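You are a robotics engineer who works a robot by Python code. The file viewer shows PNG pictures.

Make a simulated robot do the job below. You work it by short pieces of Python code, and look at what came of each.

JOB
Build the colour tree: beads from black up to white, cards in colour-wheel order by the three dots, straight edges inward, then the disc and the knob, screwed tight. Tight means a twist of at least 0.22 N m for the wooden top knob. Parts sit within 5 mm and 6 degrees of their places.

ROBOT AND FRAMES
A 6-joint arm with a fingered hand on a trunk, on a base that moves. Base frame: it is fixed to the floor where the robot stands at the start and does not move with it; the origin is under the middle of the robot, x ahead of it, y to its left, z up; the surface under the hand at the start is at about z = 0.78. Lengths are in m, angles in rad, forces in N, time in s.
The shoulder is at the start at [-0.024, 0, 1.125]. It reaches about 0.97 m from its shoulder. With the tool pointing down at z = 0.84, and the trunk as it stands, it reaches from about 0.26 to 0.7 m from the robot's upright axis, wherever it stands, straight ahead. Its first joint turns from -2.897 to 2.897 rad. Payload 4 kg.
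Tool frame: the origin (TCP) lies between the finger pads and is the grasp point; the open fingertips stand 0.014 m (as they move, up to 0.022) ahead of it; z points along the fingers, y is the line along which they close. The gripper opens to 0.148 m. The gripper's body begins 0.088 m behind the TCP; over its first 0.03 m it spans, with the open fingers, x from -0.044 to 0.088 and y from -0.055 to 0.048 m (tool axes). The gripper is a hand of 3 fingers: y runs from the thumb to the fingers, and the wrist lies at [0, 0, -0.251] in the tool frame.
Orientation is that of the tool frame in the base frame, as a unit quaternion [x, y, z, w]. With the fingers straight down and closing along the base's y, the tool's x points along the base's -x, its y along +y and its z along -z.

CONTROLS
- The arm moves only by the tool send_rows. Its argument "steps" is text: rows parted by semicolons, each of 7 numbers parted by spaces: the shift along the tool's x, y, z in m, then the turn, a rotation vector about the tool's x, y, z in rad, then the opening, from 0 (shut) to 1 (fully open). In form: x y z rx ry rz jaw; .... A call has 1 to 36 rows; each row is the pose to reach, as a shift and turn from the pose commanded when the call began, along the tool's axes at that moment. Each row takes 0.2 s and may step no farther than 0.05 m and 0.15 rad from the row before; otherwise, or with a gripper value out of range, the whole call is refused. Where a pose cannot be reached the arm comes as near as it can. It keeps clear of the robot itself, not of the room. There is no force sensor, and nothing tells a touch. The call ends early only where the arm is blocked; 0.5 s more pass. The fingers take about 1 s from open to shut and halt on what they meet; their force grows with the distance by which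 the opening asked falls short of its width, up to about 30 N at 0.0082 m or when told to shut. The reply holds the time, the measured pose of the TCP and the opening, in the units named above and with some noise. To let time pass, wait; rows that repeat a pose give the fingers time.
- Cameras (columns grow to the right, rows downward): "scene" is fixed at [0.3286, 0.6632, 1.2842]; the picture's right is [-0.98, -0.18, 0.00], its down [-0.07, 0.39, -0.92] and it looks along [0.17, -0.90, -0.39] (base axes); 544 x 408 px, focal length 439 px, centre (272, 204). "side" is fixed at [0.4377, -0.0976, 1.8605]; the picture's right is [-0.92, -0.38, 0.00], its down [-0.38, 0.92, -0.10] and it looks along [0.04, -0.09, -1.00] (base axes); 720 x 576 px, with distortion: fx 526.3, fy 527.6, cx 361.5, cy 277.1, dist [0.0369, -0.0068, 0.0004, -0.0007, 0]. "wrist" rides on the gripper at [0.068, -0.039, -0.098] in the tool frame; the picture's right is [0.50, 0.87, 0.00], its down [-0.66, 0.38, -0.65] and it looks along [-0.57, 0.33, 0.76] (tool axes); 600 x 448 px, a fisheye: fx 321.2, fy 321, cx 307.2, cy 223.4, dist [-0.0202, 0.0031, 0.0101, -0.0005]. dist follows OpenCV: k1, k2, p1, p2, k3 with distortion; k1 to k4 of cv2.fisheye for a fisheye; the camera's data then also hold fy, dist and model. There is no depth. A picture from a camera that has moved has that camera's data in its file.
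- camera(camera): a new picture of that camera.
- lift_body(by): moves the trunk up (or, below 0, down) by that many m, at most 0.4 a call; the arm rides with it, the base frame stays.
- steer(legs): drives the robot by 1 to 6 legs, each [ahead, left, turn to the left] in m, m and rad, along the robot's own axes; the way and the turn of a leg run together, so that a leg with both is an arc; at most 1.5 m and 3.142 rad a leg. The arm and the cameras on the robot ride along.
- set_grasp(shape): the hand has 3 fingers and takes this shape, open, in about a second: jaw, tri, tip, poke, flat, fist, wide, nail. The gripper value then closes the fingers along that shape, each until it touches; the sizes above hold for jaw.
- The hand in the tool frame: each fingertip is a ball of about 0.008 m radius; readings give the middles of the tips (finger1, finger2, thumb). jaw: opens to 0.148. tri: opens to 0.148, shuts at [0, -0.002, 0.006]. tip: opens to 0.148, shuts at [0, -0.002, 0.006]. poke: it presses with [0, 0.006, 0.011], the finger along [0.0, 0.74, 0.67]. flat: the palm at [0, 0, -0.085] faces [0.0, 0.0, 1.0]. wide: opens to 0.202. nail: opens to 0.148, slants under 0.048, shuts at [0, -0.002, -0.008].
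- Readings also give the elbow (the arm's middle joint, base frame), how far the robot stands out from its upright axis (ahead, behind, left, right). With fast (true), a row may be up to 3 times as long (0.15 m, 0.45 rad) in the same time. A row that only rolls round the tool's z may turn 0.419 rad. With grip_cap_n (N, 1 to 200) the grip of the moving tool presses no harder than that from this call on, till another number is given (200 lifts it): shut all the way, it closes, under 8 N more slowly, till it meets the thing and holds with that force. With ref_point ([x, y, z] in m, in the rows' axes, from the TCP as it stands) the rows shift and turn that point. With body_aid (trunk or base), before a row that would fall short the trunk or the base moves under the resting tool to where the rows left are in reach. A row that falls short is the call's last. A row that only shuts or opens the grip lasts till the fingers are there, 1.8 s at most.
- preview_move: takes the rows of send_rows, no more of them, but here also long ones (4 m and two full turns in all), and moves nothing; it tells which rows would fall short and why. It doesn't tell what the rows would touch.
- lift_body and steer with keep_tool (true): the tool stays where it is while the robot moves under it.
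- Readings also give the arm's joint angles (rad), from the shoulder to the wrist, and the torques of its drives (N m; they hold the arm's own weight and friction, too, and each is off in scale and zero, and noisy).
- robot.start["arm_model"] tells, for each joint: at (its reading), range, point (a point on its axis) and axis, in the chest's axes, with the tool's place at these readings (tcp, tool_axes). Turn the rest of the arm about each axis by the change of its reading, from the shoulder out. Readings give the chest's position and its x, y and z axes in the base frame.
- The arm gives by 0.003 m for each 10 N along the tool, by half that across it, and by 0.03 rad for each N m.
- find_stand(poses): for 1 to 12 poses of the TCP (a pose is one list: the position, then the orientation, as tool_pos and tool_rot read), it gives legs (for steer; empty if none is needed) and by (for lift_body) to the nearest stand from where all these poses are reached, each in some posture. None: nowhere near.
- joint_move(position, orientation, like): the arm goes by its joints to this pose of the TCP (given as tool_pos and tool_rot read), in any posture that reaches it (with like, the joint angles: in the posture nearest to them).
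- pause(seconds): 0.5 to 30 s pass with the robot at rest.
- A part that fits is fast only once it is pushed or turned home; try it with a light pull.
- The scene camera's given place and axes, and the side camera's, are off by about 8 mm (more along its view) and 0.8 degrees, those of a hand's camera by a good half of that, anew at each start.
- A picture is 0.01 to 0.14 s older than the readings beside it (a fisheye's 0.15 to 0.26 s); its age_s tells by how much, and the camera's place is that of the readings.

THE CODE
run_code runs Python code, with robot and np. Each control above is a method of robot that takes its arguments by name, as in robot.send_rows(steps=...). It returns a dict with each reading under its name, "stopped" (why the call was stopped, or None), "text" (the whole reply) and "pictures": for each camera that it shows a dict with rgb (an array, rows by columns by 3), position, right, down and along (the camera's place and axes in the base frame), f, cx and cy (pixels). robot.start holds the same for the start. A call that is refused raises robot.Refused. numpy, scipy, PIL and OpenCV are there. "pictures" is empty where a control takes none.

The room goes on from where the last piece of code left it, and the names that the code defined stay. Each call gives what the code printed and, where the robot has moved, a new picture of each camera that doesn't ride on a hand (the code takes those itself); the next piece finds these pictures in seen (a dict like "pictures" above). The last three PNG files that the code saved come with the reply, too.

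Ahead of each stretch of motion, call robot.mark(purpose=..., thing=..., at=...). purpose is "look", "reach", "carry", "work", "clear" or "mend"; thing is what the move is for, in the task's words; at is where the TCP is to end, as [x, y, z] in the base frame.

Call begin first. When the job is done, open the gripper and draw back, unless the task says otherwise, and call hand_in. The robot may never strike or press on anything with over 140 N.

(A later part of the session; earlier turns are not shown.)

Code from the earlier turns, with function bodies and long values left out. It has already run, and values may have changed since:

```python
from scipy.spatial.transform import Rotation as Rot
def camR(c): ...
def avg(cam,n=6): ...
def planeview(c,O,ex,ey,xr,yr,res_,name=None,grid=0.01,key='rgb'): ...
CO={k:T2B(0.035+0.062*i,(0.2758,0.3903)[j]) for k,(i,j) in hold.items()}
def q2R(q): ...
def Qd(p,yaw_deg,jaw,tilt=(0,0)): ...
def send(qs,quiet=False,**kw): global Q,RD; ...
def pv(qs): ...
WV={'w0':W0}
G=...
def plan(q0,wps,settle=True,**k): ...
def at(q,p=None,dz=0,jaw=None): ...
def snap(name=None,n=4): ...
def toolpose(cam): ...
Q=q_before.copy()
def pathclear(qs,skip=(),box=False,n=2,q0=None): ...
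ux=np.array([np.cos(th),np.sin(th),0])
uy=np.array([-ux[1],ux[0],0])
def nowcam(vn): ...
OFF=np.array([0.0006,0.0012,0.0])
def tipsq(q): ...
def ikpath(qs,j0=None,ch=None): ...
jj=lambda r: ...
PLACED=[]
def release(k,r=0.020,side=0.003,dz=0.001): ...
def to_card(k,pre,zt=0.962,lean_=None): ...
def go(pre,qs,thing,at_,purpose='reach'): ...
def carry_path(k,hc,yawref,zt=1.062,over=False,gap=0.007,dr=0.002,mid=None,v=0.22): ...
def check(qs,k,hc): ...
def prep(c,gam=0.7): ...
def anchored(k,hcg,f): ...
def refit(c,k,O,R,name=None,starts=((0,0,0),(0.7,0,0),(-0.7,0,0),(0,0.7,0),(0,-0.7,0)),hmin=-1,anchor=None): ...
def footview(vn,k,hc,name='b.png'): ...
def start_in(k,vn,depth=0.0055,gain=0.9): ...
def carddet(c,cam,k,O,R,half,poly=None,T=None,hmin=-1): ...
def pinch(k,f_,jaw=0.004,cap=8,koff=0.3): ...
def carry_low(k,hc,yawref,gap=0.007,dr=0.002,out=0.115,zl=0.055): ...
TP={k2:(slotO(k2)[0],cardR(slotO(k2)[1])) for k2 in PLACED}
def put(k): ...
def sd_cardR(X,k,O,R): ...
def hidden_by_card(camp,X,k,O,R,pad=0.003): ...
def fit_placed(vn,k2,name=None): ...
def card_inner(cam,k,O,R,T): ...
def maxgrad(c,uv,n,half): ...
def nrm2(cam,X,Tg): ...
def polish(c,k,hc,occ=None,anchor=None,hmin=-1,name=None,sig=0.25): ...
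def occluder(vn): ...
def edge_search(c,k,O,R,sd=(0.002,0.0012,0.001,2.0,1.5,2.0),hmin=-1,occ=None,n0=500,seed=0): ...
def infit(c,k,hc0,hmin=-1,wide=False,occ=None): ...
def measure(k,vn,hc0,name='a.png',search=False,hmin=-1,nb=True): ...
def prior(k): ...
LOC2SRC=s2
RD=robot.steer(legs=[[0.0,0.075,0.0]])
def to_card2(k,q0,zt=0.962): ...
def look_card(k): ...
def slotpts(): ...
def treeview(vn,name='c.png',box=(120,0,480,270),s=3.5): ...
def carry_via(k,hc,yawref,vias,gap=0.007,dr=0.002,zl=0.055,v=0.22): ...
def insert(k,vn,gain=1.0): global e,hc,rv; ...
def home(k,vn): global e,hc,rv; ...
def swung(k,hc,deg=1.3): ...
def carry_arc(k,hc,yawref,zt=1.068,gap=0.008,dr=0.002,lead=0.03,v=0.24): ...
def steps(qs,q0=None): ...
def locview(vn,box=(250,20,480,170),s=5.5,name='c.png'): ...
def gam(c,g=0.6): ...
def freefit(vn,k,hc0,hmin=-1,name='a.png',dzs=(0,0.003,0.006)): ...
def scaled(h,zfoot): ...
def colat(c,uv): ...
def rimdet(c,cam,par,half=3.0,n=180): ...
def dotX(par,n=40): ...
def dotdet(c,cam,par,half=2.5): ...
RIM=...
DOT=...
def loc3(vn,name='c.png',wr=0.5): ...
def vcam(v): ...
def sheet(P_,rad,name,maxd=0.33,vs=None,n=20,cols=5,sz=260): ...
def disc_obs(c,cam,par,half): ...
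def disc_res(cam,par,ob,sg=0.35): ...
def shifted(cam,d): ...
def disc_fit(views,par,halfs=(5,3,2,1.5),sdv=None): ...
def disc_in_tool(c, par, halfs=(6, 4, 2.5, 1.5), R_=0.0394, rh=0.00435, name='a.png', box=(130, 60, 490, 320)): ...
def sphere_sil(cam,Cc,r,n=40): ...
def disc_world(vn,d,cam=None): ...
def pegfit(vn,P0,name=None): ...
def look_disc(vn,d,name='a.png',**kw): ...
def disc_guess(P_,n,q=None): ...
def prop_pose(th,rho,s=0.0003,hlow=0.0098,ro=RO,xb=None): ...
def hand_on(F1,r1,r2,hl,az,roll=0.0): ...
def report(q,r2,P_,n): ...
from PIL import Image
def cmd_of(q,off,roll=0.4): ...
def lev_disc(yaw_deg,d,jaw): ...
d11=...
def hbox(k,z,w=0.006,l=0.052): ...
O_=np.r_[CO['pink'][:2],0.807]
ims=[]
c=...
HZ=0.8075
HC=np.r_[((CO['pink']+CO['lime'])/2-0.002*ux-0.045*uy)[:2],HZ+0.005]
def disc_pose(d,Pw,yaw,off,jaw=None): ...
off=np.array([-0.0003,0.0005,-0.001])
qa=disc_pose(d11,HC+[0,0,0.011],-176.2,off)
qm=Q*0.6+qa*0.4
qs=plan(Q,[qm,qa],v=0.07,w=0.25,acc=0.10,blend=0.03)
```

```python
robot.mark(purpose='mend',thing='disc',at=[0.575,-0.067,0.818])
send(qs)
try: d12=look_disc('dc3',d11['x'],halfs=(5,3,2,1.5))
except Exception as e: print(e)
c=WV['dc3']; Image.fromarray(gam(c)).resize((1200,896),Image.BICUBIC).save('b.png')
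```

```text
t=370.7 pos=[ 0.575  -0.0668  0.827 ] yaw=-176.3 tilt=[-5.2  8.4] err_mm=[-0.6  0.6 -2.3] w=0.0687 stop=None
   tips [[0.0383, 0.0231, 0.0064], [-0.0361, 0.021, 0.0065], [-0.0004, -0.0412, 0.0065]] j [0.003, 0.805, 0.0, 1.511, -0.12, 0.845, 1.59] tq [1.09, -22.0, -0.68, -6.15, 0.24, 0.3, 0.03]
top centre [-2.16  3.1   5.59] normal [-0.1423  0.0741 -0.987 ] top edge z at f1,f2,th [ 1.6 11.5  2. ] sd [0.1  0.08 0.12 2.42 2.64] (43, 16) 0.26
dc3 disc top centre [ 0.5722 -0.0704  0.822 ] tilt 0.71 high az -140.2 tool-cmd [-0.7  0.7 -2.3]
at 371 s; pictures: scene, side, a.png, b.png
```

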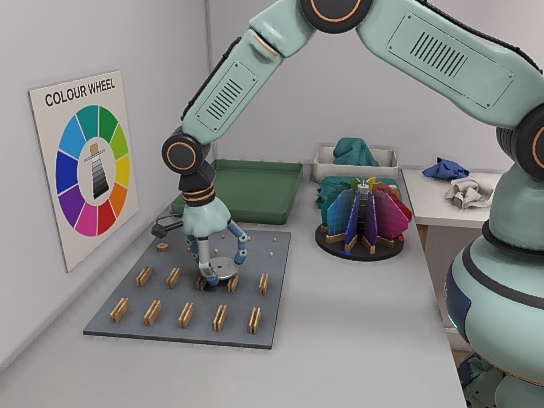

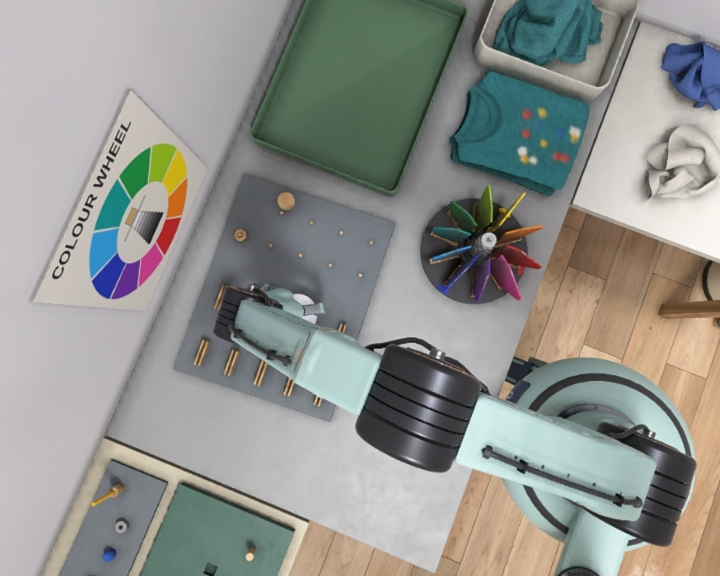

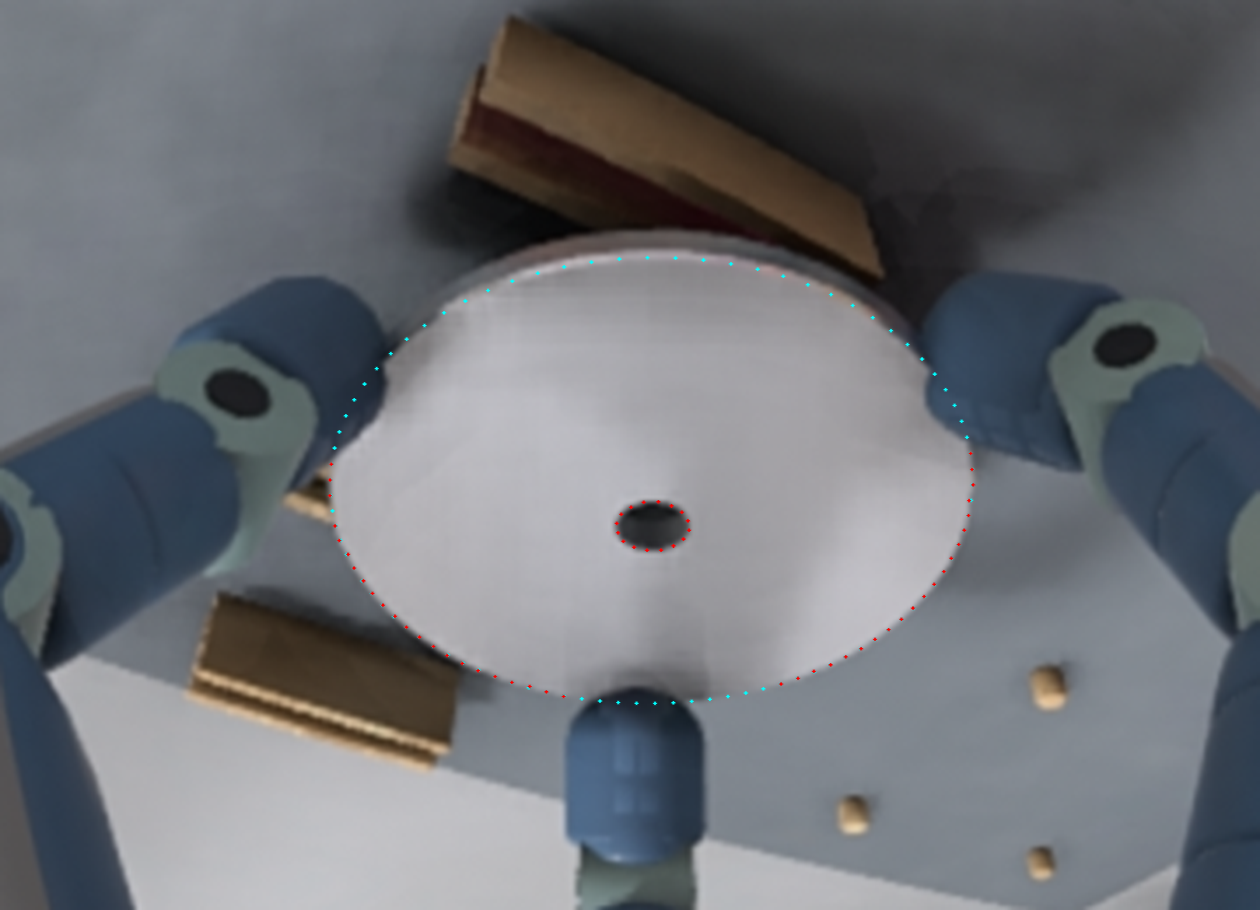

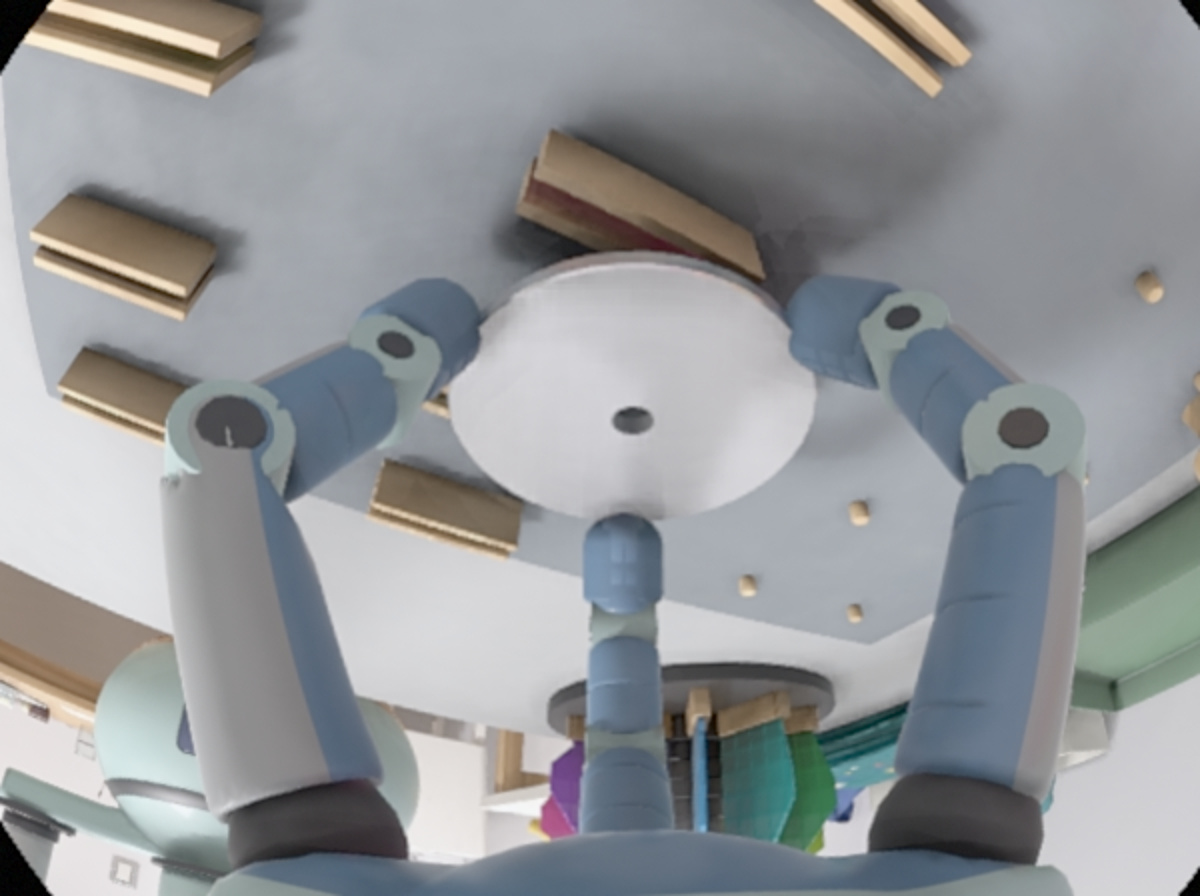

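```python
c=WV['dc3']; cam=dict(nowcam('dc3')); cam['rgb']=gam(c)
im=planeview(cam,O_,ux,uy,(-0.14,0.08),(-0.10,0.015),0.0002,name='a.png')
p,R=toolpose(nowcam('dc3')); X=p+np.array(RD['fingertips'])@R.T
print([(round((x-O_)@ux*1000,1),round((x-O_)@uy*1000,1),round(x[2],4)) for x in X]); P_,n=disc_world('dc3',d12); print((P_-O_)@ux,(P_-O_)@uy)
```

```text
[(np.float64(6.2), np.float64(-64.7), np.float64(0.8167)), (np.float64(-67.4), np.float64(-61.9), np.float64(0.8277)), (np.float64(-32.3), np.float64(-0.2), np.float64(0.8173))]
dc3 disc top centre [ 0.5722 -0.0704  0.822 ] tilt 0.71 high az -140.2 tool-cmd [-0.7  0.7 -2.3]
-0.03374705031214147 -0.04427766784879408
at 371 s; pictures: a.png
```

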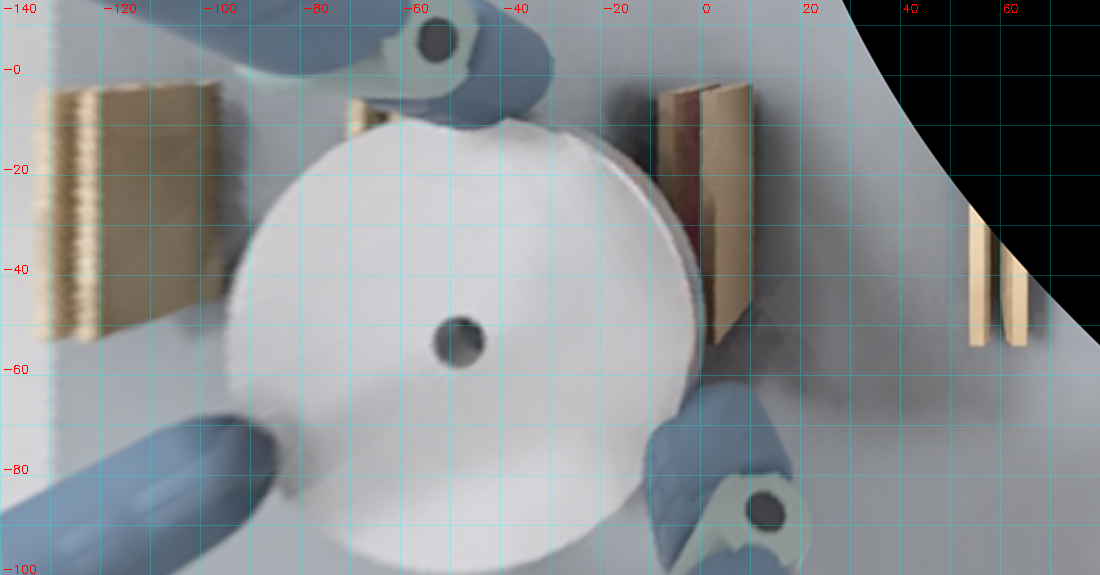

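```python
dz=0.8120-P_[2]-0.0010
qd=at(Q,dz=dz); print(dz)
send(plan(Q,[qd],v=0.03,acc=0.08,settle=False))
c=snap('dc4',n=1); print(RD['tool_pos'][2]-Q[2])
send([at(Q,jaw=jj(0.052))])
try: d13=look_disc('dc5',d12['x'],halfs=(6,4,2.5,1.5))
except Exception as e: print(e)
```

```text
-0.011018219391975115
t=371.8 pos=[ 0.5759 -0.0677  0.8173] yaw=-176.3 tilt=[-5.2  8.4] err_mm=[ 0.3 -0.3 -1. ] w=0.0686 stop=None
   tips [[0.0379, 0.0229, 0.0049], [-0.0361, 0.021, 0.0065], [-0.0004, -0.0412, 0.0065]] j [0.005, 0.824, 0.0, 1.506, -0.12, 0.831, 1.59] tq [0.49, -19.81, -0.92, -5.27, 0.08, 0.15, 0.22]
-0.0009511917529575475
t=373.1 pos=[ 0.5737 -0.0675  0.8162] yaw=-176.3 tilt=[-5.2  8.4] err_mm=[-1.9 -0.1 -2.1] w=0.0883 stop=None
   tips [[0.0452, 0.026, 0.0064], [-0.0462, 0.0253, 0.0058], [0.0003, -0.0522, 0.0062]] j [0.003, 0.827, 0.0, 1.506, -0.122, 0.829, 1.592] tq [0.6, -22.49, -0.49, -5.6, 0.1, 0.21, 0.1]
top centre [-2.34  3.15  3.07] normal [-0.158  0.083 -0.984] top edge z at f1,f2,th [-1.4  9.7 -0.9] sd [0.11 0.09 0.14 2.43 2.44] (47, 16) 0.56
dc5 disc top centre [ 0.5717 -0.0707  0.8136] tilt 0.34 high az 33.6 tool-cmd [-1.4  0.3 -2.3]
at 373 s; pictures: scene, side, a.png
```

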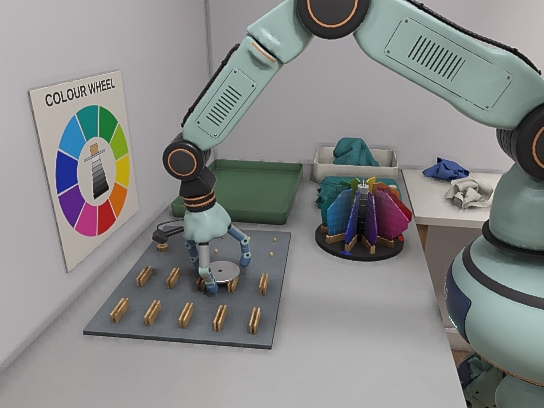

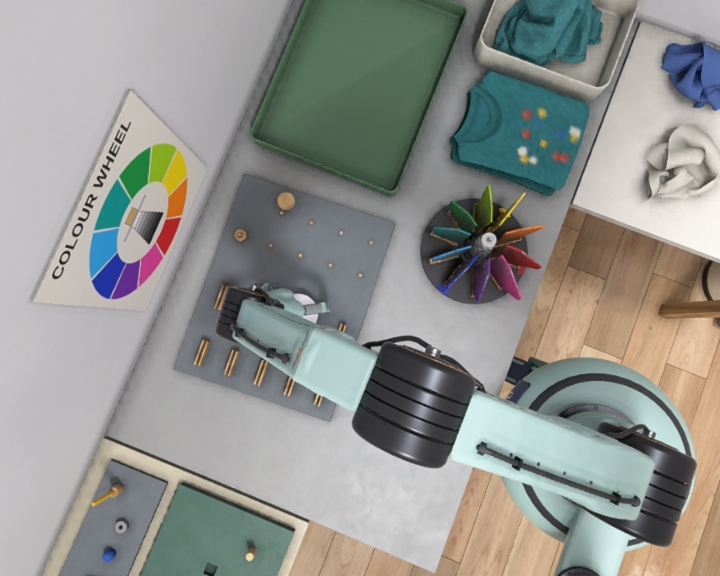

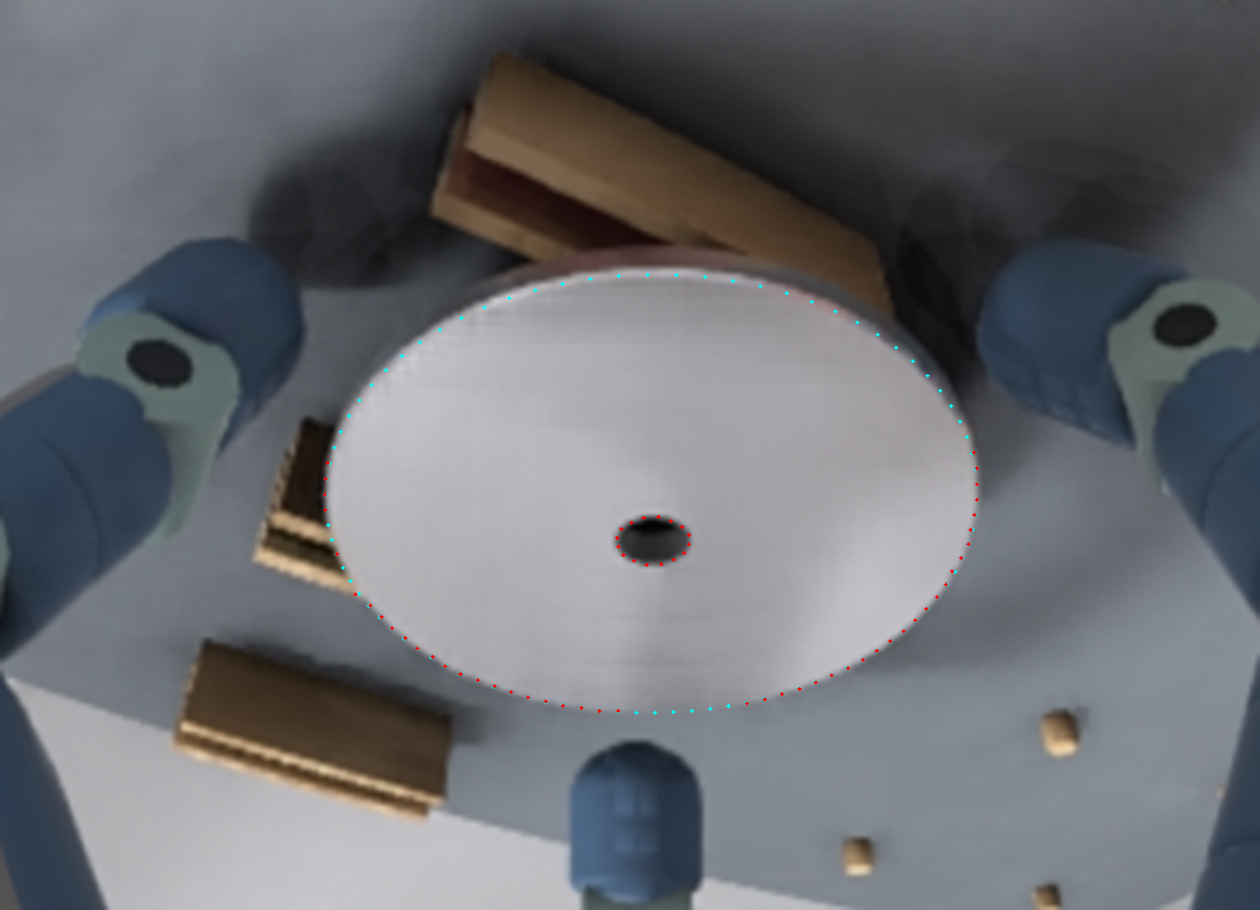

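```python
d13b=disc_in_tool(WV['dc5'],d13['x'],halfs=(3,2,1.5),R_=0.040,rh=0.0044,name=None); P_,n=disc_world('dc5',d13b)
qg=Qd(np.r_[P_[:2],P_[2]-0.0036+0.0058]-np.array([-0.0005,0.0002,-0.0014]),-176.2,Q[6]); print(qg,Q)
qs=np.array([np.r_[Q[:2]+(qg[:2]-Q[:2])*a,Q[2:6]+(qg[2:6]-Q[2:6])*b,Q[6]] for a,b in ((0.35,0.12),(0.75,0.4),(0.95,0.72),(1,0.95),(1,1))])
print(steps(qs),pathclear(qs,skip=('disc',)))
send(qs)
d14=look_disc('dc6',[0.0,0.0,-0.002,0,0],halfs=(8,5,3,2,1.5),R_=0.040,rh=0.0044)
```

```text
top centre [-3.45  3.88  4.68] normal [-0.1576  0.083  -0.984 ] top edge z at f1,f2,th [-0.1 11.   0.4] sd [0.11 0.09 0.14 2.46 2.46] (47, 16) 0.56
dc5 disc top centre [ 0.5704 -0.0716  0.8122] tilt 0.32 high az 34.6 tool-cmd [-1.4  0.3 -2.3]
[ 0.5709 -0.0718  0.8158 -3.0753  0.      0.      0.5946] [ 0.5756 -0.0674  0.8183 -3.0753 -0.0859  0.1482  0.5946]
(np.float64(0.0026722304626872733), np.float64(0.05481373384694768)) [(7.6, 'h_pink', 'f1'), (11.7, 'h_lime', 'f2')]
t=374.5 pos=[ 0.5699 -0.0707  0.8143] yaw=-176.4 tilt=[-0.3  0.1] err_mm=[-1.   1.1 -1.5] w=0.0881 stop=None
   tips [[0.0452, 0.026, 0.0064], [-0.0462, 0.0253, 0.0058], [0.0003, -0.0522, 0.0062]] j [0.051, 0.75, 0.0, 1.679, 0.0, 0.581, 1.457] tq [1.06, -21.27, -0.73, -4.86, 0.19, -0.07, 0.05]
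top centre [-0.02  0.79  2.14] normal [-0.0097  0.0117 -0.9999] top edge z at f1,f2,th [2.  2.7 1.7] sd [0.08 0.06 0.11 2.51 2.62] (58, 16) 0.63
dc6 disc top centre [ 0.5703 -0.0716  0.8124] tilt 0.54 high az 40.7 tool-cmd [-0.6  1.  -1.3]
at 375 s; pictures: scene, side, a.png
```

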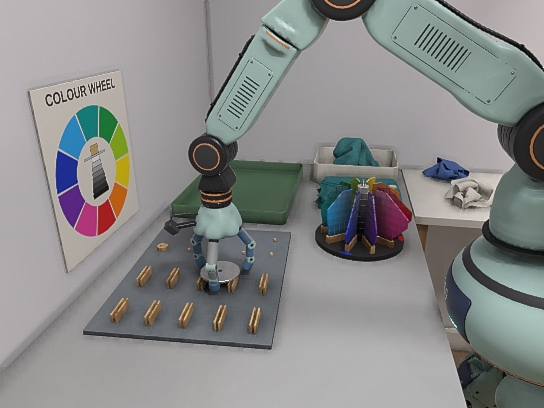

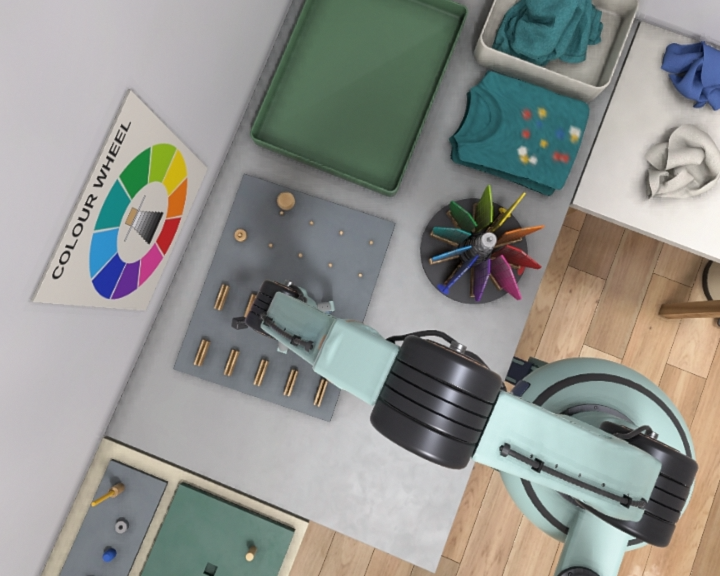

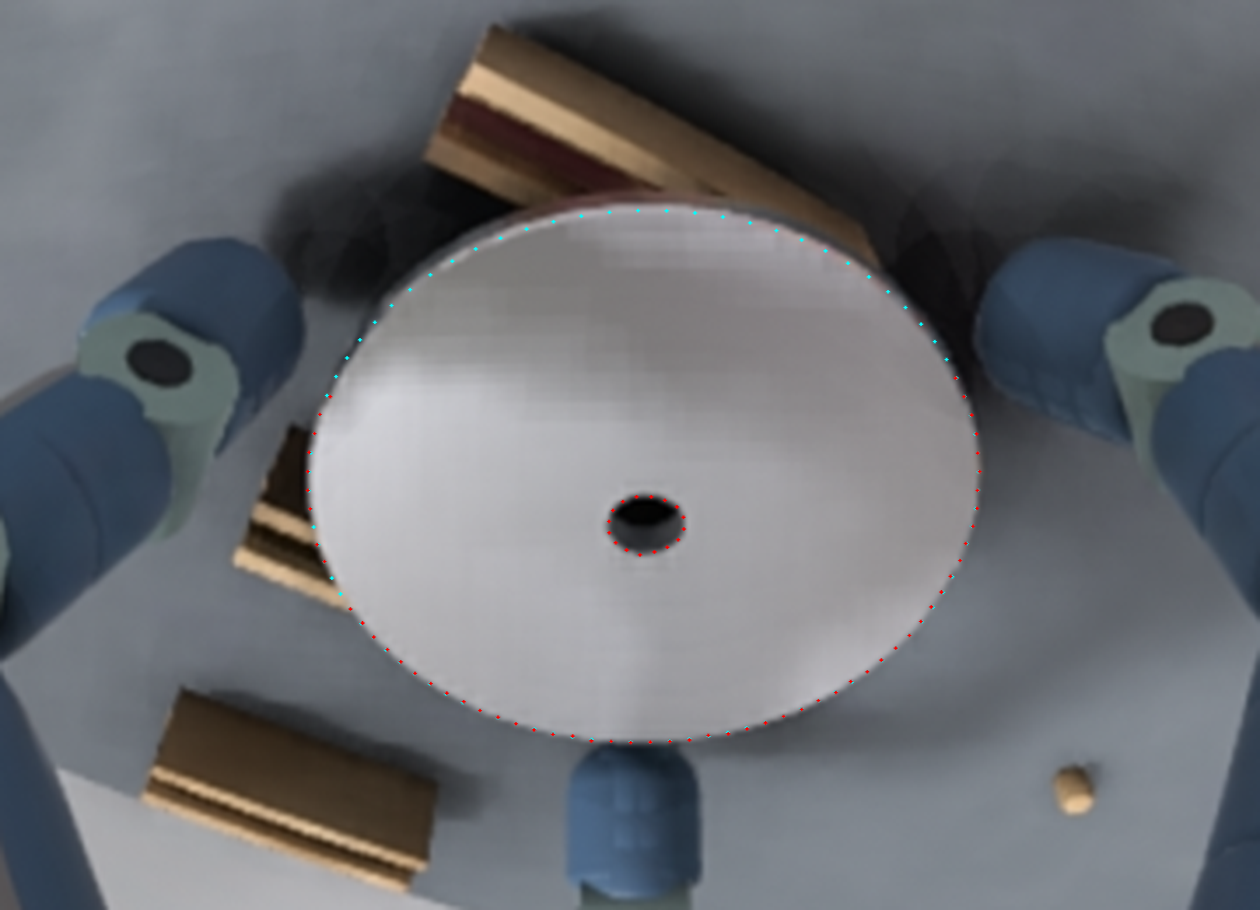

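```python
send([at(Q,jaw=0.0695/0.148)],grip_cap_n=9)
d15=look_disc('dc7',d14['x'],halfs=(5,3,2,1.5),R_=0.040,rh=0.0044)
```

```text
t=375.8 pos=[ 0.5698 -0.0709  0.814 ] yaw=-176.4 tilt=[-0.4  0.2] err_mm=[-1.1  0.9 -1.8] w=0.0736 stop=None
   tips [[0.0383, 0.0219, 0.005], [-0.0393, 0.0221, 0.0045], [-0.0007, -0.0441, 0.0049]] j [0.051, 0.752, 0.0, 1.679, 0.0, 0.581, 1.457] tq [0.85, -21.2, -0.96, -5.84, 0.25, 0.05, 0.09]
top centre [-0.73  0.93  1.69] normal [-0.0078  0.0105 -0.9999] top edge z at f1,f2,th [1.6 2.2 1.3] sd [0.11 0.07 0.12 2.59 2.58] (46, 16) 0.34
dc7 disc top centre [ 0.5695 -0.072   0.8125] tilt 0.36 high az 49.1 tool-cmd [-0.7  0.8 -1.6]
at 376 s; pictures: scene, side, a.png
```

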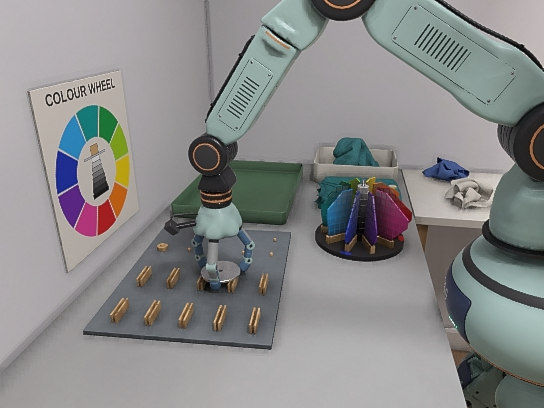

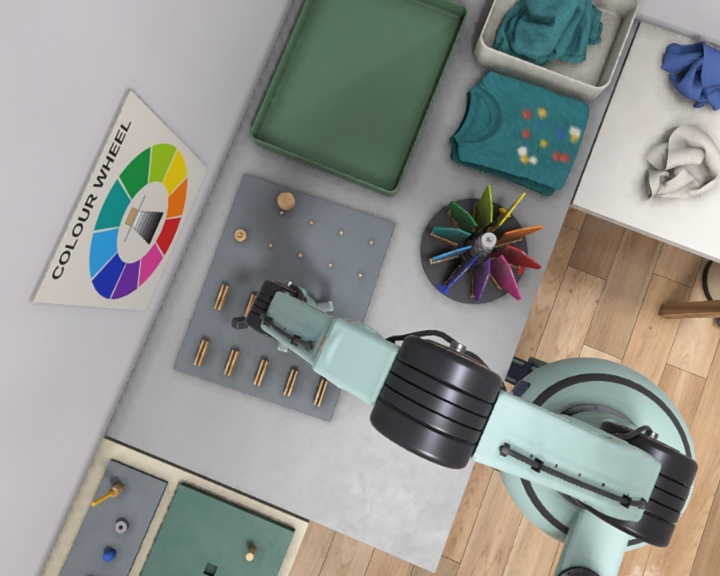

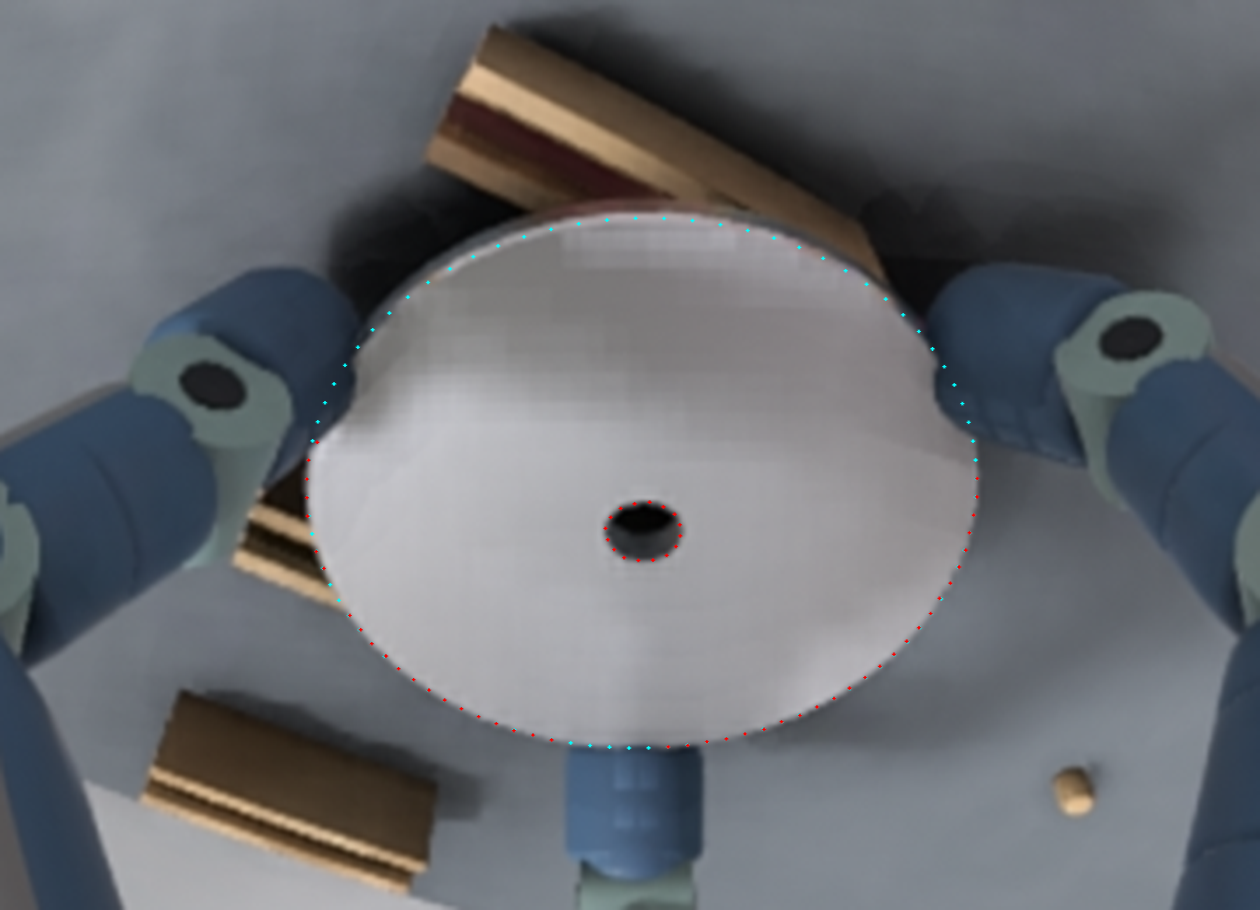

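```python
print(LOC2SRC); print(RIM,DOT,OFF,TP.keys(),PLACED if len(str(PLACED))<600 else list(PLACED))
for v in ['yellowz','orangez','redz','pinkz','tealz','skyz','greenz','limez','bluez','purplez']:
    if v in WV: print(v,np.degrees(WV[v]['Q'][3]).round(0),WV[v]['Q'][:3].round(3))
print([ (v,np.degrees(WV[v]['Q'][3]).round(0)) for v in WV if v.startswith('b8') or v.startswith('b7')])
```

```text
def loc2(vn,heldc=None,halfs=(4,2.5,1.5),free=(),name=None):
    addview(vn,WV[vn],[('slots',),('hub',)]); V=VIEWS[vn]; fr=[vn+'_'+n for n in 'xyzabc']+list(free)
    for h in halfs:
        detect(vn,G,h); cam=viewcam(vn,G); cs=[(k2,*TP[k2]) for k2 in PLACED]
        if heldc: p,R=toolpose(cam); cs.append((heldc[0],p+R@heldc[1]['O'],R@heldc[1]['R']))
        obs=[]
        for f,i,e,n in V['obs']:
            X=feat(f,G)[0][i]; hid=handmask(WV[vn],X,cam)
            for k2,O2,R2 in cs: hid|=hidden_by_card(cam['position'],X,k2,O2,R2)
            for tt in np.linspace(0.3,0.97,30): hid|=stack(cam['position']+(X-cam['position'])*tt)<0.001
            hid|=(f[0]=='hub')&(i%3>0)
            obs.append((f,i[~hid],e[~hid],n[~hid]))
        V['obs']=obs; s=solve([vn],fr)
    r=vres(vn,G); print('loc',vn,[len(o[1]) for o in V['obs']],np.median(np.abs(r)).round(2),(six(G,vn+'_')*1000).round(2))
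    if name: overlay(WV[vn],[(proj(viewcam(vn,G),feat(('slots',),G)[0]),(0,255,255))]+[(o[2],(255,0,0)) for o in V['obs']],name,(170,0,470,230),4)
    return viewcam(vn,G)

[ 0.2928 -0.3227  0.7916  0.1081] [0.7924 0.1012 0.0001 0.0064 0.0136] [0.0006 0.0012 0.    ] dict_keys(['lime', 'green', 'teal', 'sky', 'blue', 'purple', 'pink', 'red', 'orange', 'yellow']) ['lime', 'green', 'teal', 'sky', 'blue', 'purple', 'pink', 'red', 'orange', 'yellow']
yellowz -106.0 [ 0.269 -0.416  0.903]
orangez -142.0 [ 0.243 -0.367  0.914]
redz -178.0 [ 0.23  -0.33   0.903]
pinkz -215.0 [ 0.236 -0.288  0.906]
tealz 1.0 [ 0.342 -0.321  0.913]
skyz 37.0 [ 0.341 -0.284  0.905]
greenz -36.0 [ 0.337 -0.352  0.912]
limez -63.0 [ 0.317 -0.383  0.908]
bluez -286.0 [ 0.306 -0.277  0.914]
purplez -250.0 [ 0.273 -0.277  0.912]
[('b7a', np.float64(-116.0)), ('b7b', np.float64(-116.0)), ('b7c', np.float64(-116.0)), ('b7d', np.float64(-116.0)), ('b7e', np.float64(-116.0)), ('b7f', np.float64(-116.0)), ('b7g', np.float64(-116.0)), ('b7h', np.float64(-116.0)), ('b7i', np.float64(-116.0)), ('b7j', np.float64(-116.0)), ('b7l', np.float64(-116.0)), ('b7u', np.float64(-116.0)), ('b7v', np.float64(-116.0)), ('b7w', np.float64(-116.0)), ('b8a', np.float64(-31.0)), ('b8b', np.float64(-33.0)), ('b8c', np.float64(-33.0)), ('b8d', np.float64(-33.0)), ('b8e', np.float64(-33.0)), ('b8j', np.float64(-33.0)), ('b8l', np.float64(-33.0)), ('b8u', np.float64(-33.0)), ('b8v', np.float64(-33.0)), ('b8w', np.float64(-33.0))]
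at 376 s; pictures: none, as the robot has not moved
```

```python
robot.mark(purpose='carry',thing='disc',at=[0.293,-0.322,0.935])
q1=at(Q,[Q[0]-0.004,Q[1]-0.004],dz=0.024)
send(plan(Q,[q1],v=0.10,acc=0.2,settle=False))
d16=look_disc('dc8',d15['x'],halfs=(5,3,2,1.5),R_=0.040,rh=0.0044)
```

```text
t=377.1 pos=[ 0.567  -0.0747  0.8389] yaw=-176.3 tilt=[-0.3  0.1] err_mm=[ 0.1  1.1 -0.9] w=0.0736 stop=None
   tips [[0.0383, 0.0219, 0.005], [-0.0393, 0.0221, 0.0045], [-0.0007, -0.0441, 0.0049]] j [0.058, 0.696, 0.0, 1.705, 0.002, 0.609, 1.45] tq [0.43, -20.85, -0.84, -5.4, 0.1, 0.0, 0.08]
top centre [-0.86  0.8   1.92] normal [-0.0022  0.0089 -1.    ] top edge z at f1,f2,th [2.  2.2 1.6] sd [0.14 0.07 0.14 2.88 3.03] (37, 16) 0.35
dc8 disc top centre [ 0.5659 -0.0754  0.8366] tilt 0.13 high az 102.4 tool-cmd [-0.2  1.3 -1.3]
at 377 s; pictures: scene, side, a.png
```

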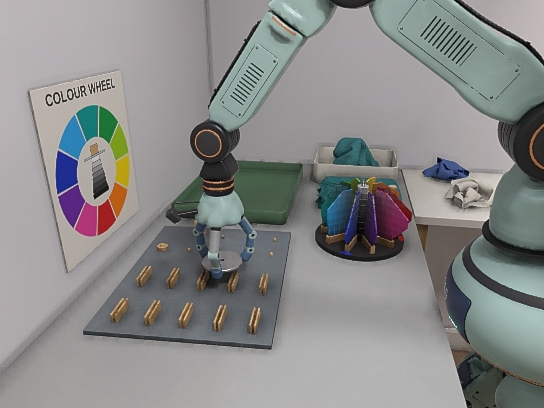

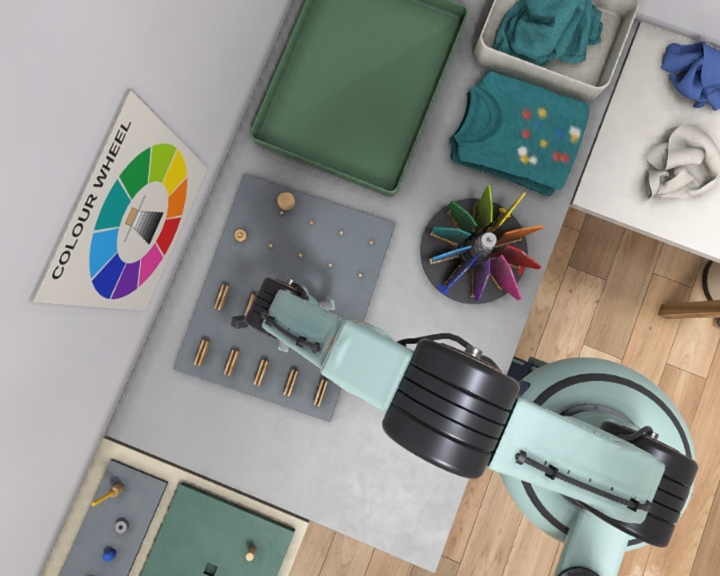

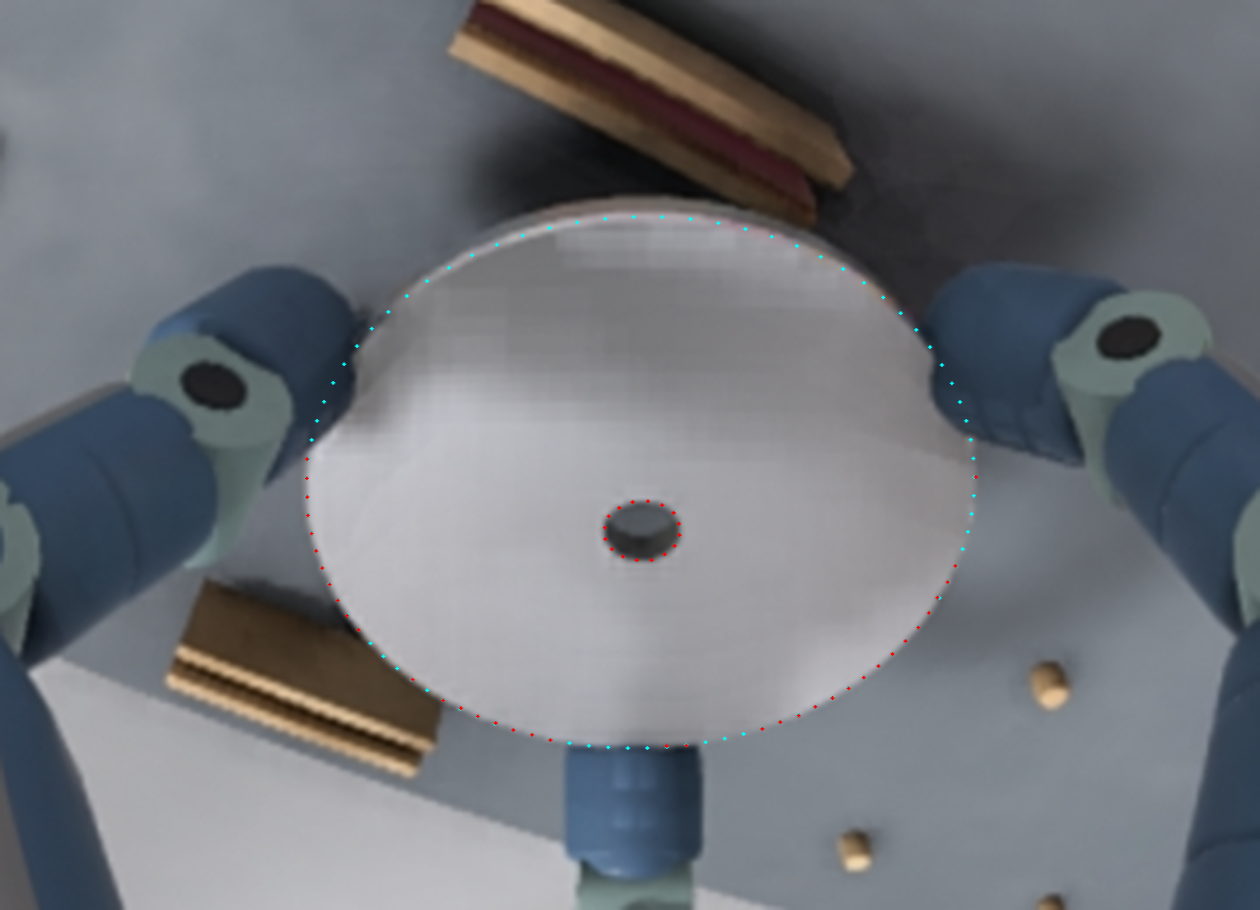

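```python
offT=np.array([0.0,0.0022,0.0003])
ROD=np.array([G['tx'],G['ty'],G['zrod']])
qh=disc_pose(d16,ROD+[0,0,0.005+0.005],-155.2,offT); print(qh,np.degrees(qh[3:6]))
qm=qh.copy(); qm[:2]=ROD[:2]+(Q[:2]-ROD[:2])*0.42; qm[2]=0.968; qm[3]=Q[3]*0.35+qh[3]*0.65
qo=at(qh,dz=0.016)
qs=plan(Q,[qm,qo,qh],v=0.17,acc=0.25,blend=[0.06,0.016],vs=[0.17,0.15,0.05]); print(len(qs),steps(qs),pv(qs))
print(pathclear(qs,skip=('disc',)))
for q in qs: print(q[:3].round(3),round(np.linalg.norm(q[:2]-ROD[:2]),3),end=' | ')
print(ikpath(qs[::4],np.array(RD['joint angles'])).round(2))
```

```text
[ 0.2931 -0.3236  0.9493 -2.7088 -0.009  -0.0017  0.4696] [-155.2      -0.5157   -0.0983]
17 (np.float64(0.0332380034668775), np.float64(0.031775681759026154)) every row is in reach
[(12.1, 'T_teal', 'f1'), (12.7, 'T_purple', 'th'), (12.8, 'T_orange', 'f2'), (13.4, 'rod', 'f2')]
[ 0.563 -0.08   0.843] 0.363 | [ 0.553 -0.089  0.851] 0.35 | [ 0.536 -0.103  0.864] 0.328 | [ 0.516 -0.122  0.881] 0.3 | [ 0.494 -0.141  0.898] 0.271 | [ 0.473 -0.16   0.915] 0.243 | [ 0.452 -0.179  0.932] 0.214 | [ 0.431 -0.199  0.948] 0.185 | [ 0.408 -0.219  0.959] 0.155 | [ 0.386 -0.239  0.965] 0.125 | [ 0.364 -0.259  0.967] 0.095 | [ 0.342 -0.279  0.966] 0.066 | [ 0.321 -0.298  0.966] 0.037 | [ 0.302 -0.316  0.965] 0.012 | [ 0.294 -0.323  0.956] 0.001 | [ 0.293 -0.324  0.95 ] 0.001 | [ 0.293 -0.324  0.949] 0.001 | [[0.07 0.68 0.   1.72 0.02 0.61 1.42 0.  ]
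 [0.21 0.47 0.   1.95 0.04 0.59 1.15 0.  ]
 [0.45 0.24 0.   2.13 0.08 0.65 0.75 0.  ]
 [0.76 0.19 0.   2.22 0.15 0.63 0.3  0.  ]
 [0.85 0.24 0.   2.23 0.17 0.58 0.14 0.  ]]
at 377 s; pictures: scene, side
```

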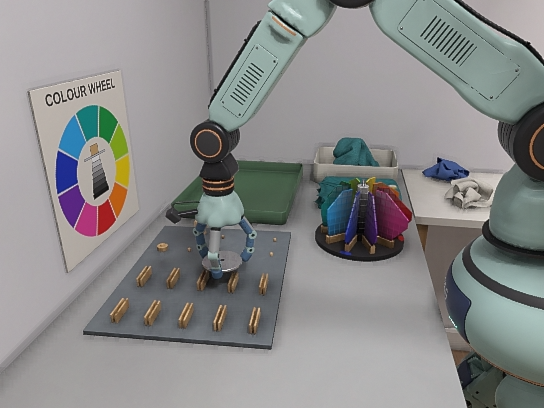

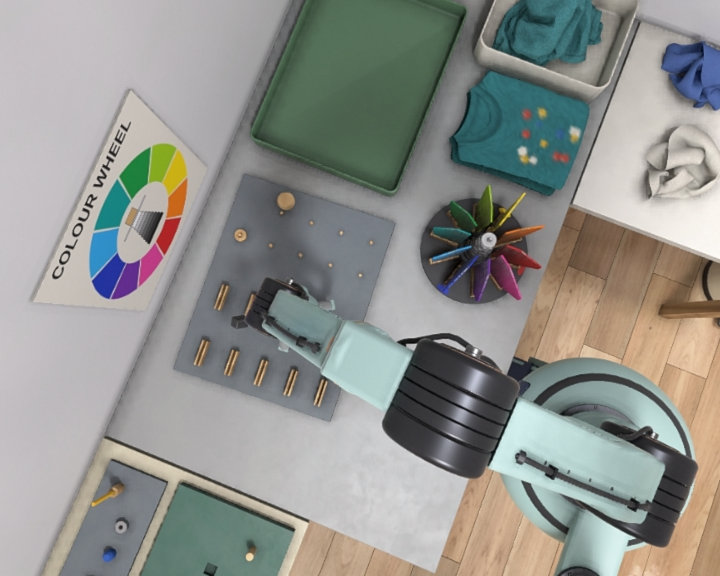

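```python
SREF=avg('scene',12); CREF=avg('side',12)
send(qs)
d17=look_disc('dv',d16['x'],halfs=(5,3,2,1.5),R_=0.040,rh=0.0044)
c=WV['dv']; Image.fromarray(gam(c)).resize((1350,1008),Image.BICUBIC).save('b.png')
SN=avg('scene',12)
Image.fromarray(np.hstack([np.array(Image.fromarray(s['rgb']).crop((325,150,405,215)).resize((720,585),Image.BICUBIC)) for s in (SREF,SN)])).save('c.png')
```

```text
t=380.6 pos=[ 0.2911 -0.3217  0.9486] yaw=-155.5 tilt=[-0.7  0.1] err_mm=[-2.   1.9 -0.7] w=0.0732 stop=None
   tips [[0.0394, 0.0212, 0.0043], [-0.0393, 0.0221, 0.0045], [-0.0007, -0.0441, 0.0049]] j [0.85, 0.234, 0.0, 2.243, 0.164, 0.576, 0.161] tq [2.16, -13.19, -0.6, -5.46, 0.12, 0.07, 0.14]
code243:12: RuntimeWarning: invalid value encountered in sqrt
  sd=np.sqrt(np.diag(np.linalg.inv(s.jac.T@s.jac))); P_=F@x[:3]; n_=F@Rot.from_rotvec([x[3],x[4],0]).apply([0,0,1])
top centre [ 97.87 -33.78 -94.39] normal [-0.0993  0.0129 -0.995 ] top edge z at f1,f2,th [-87.4 -80.5 -84.7] sd [1472248.      nan      nan      -0.      -0.] (1, 0) 0.0
dv disc top centre [ 0.3665 -0.249   1.0416] tilt 5.29 high az 25.1 tool-cmd [-1.8  2.  -1. ]
at 381 s; pictures: scene, side, a.png, b.png, c.png
```

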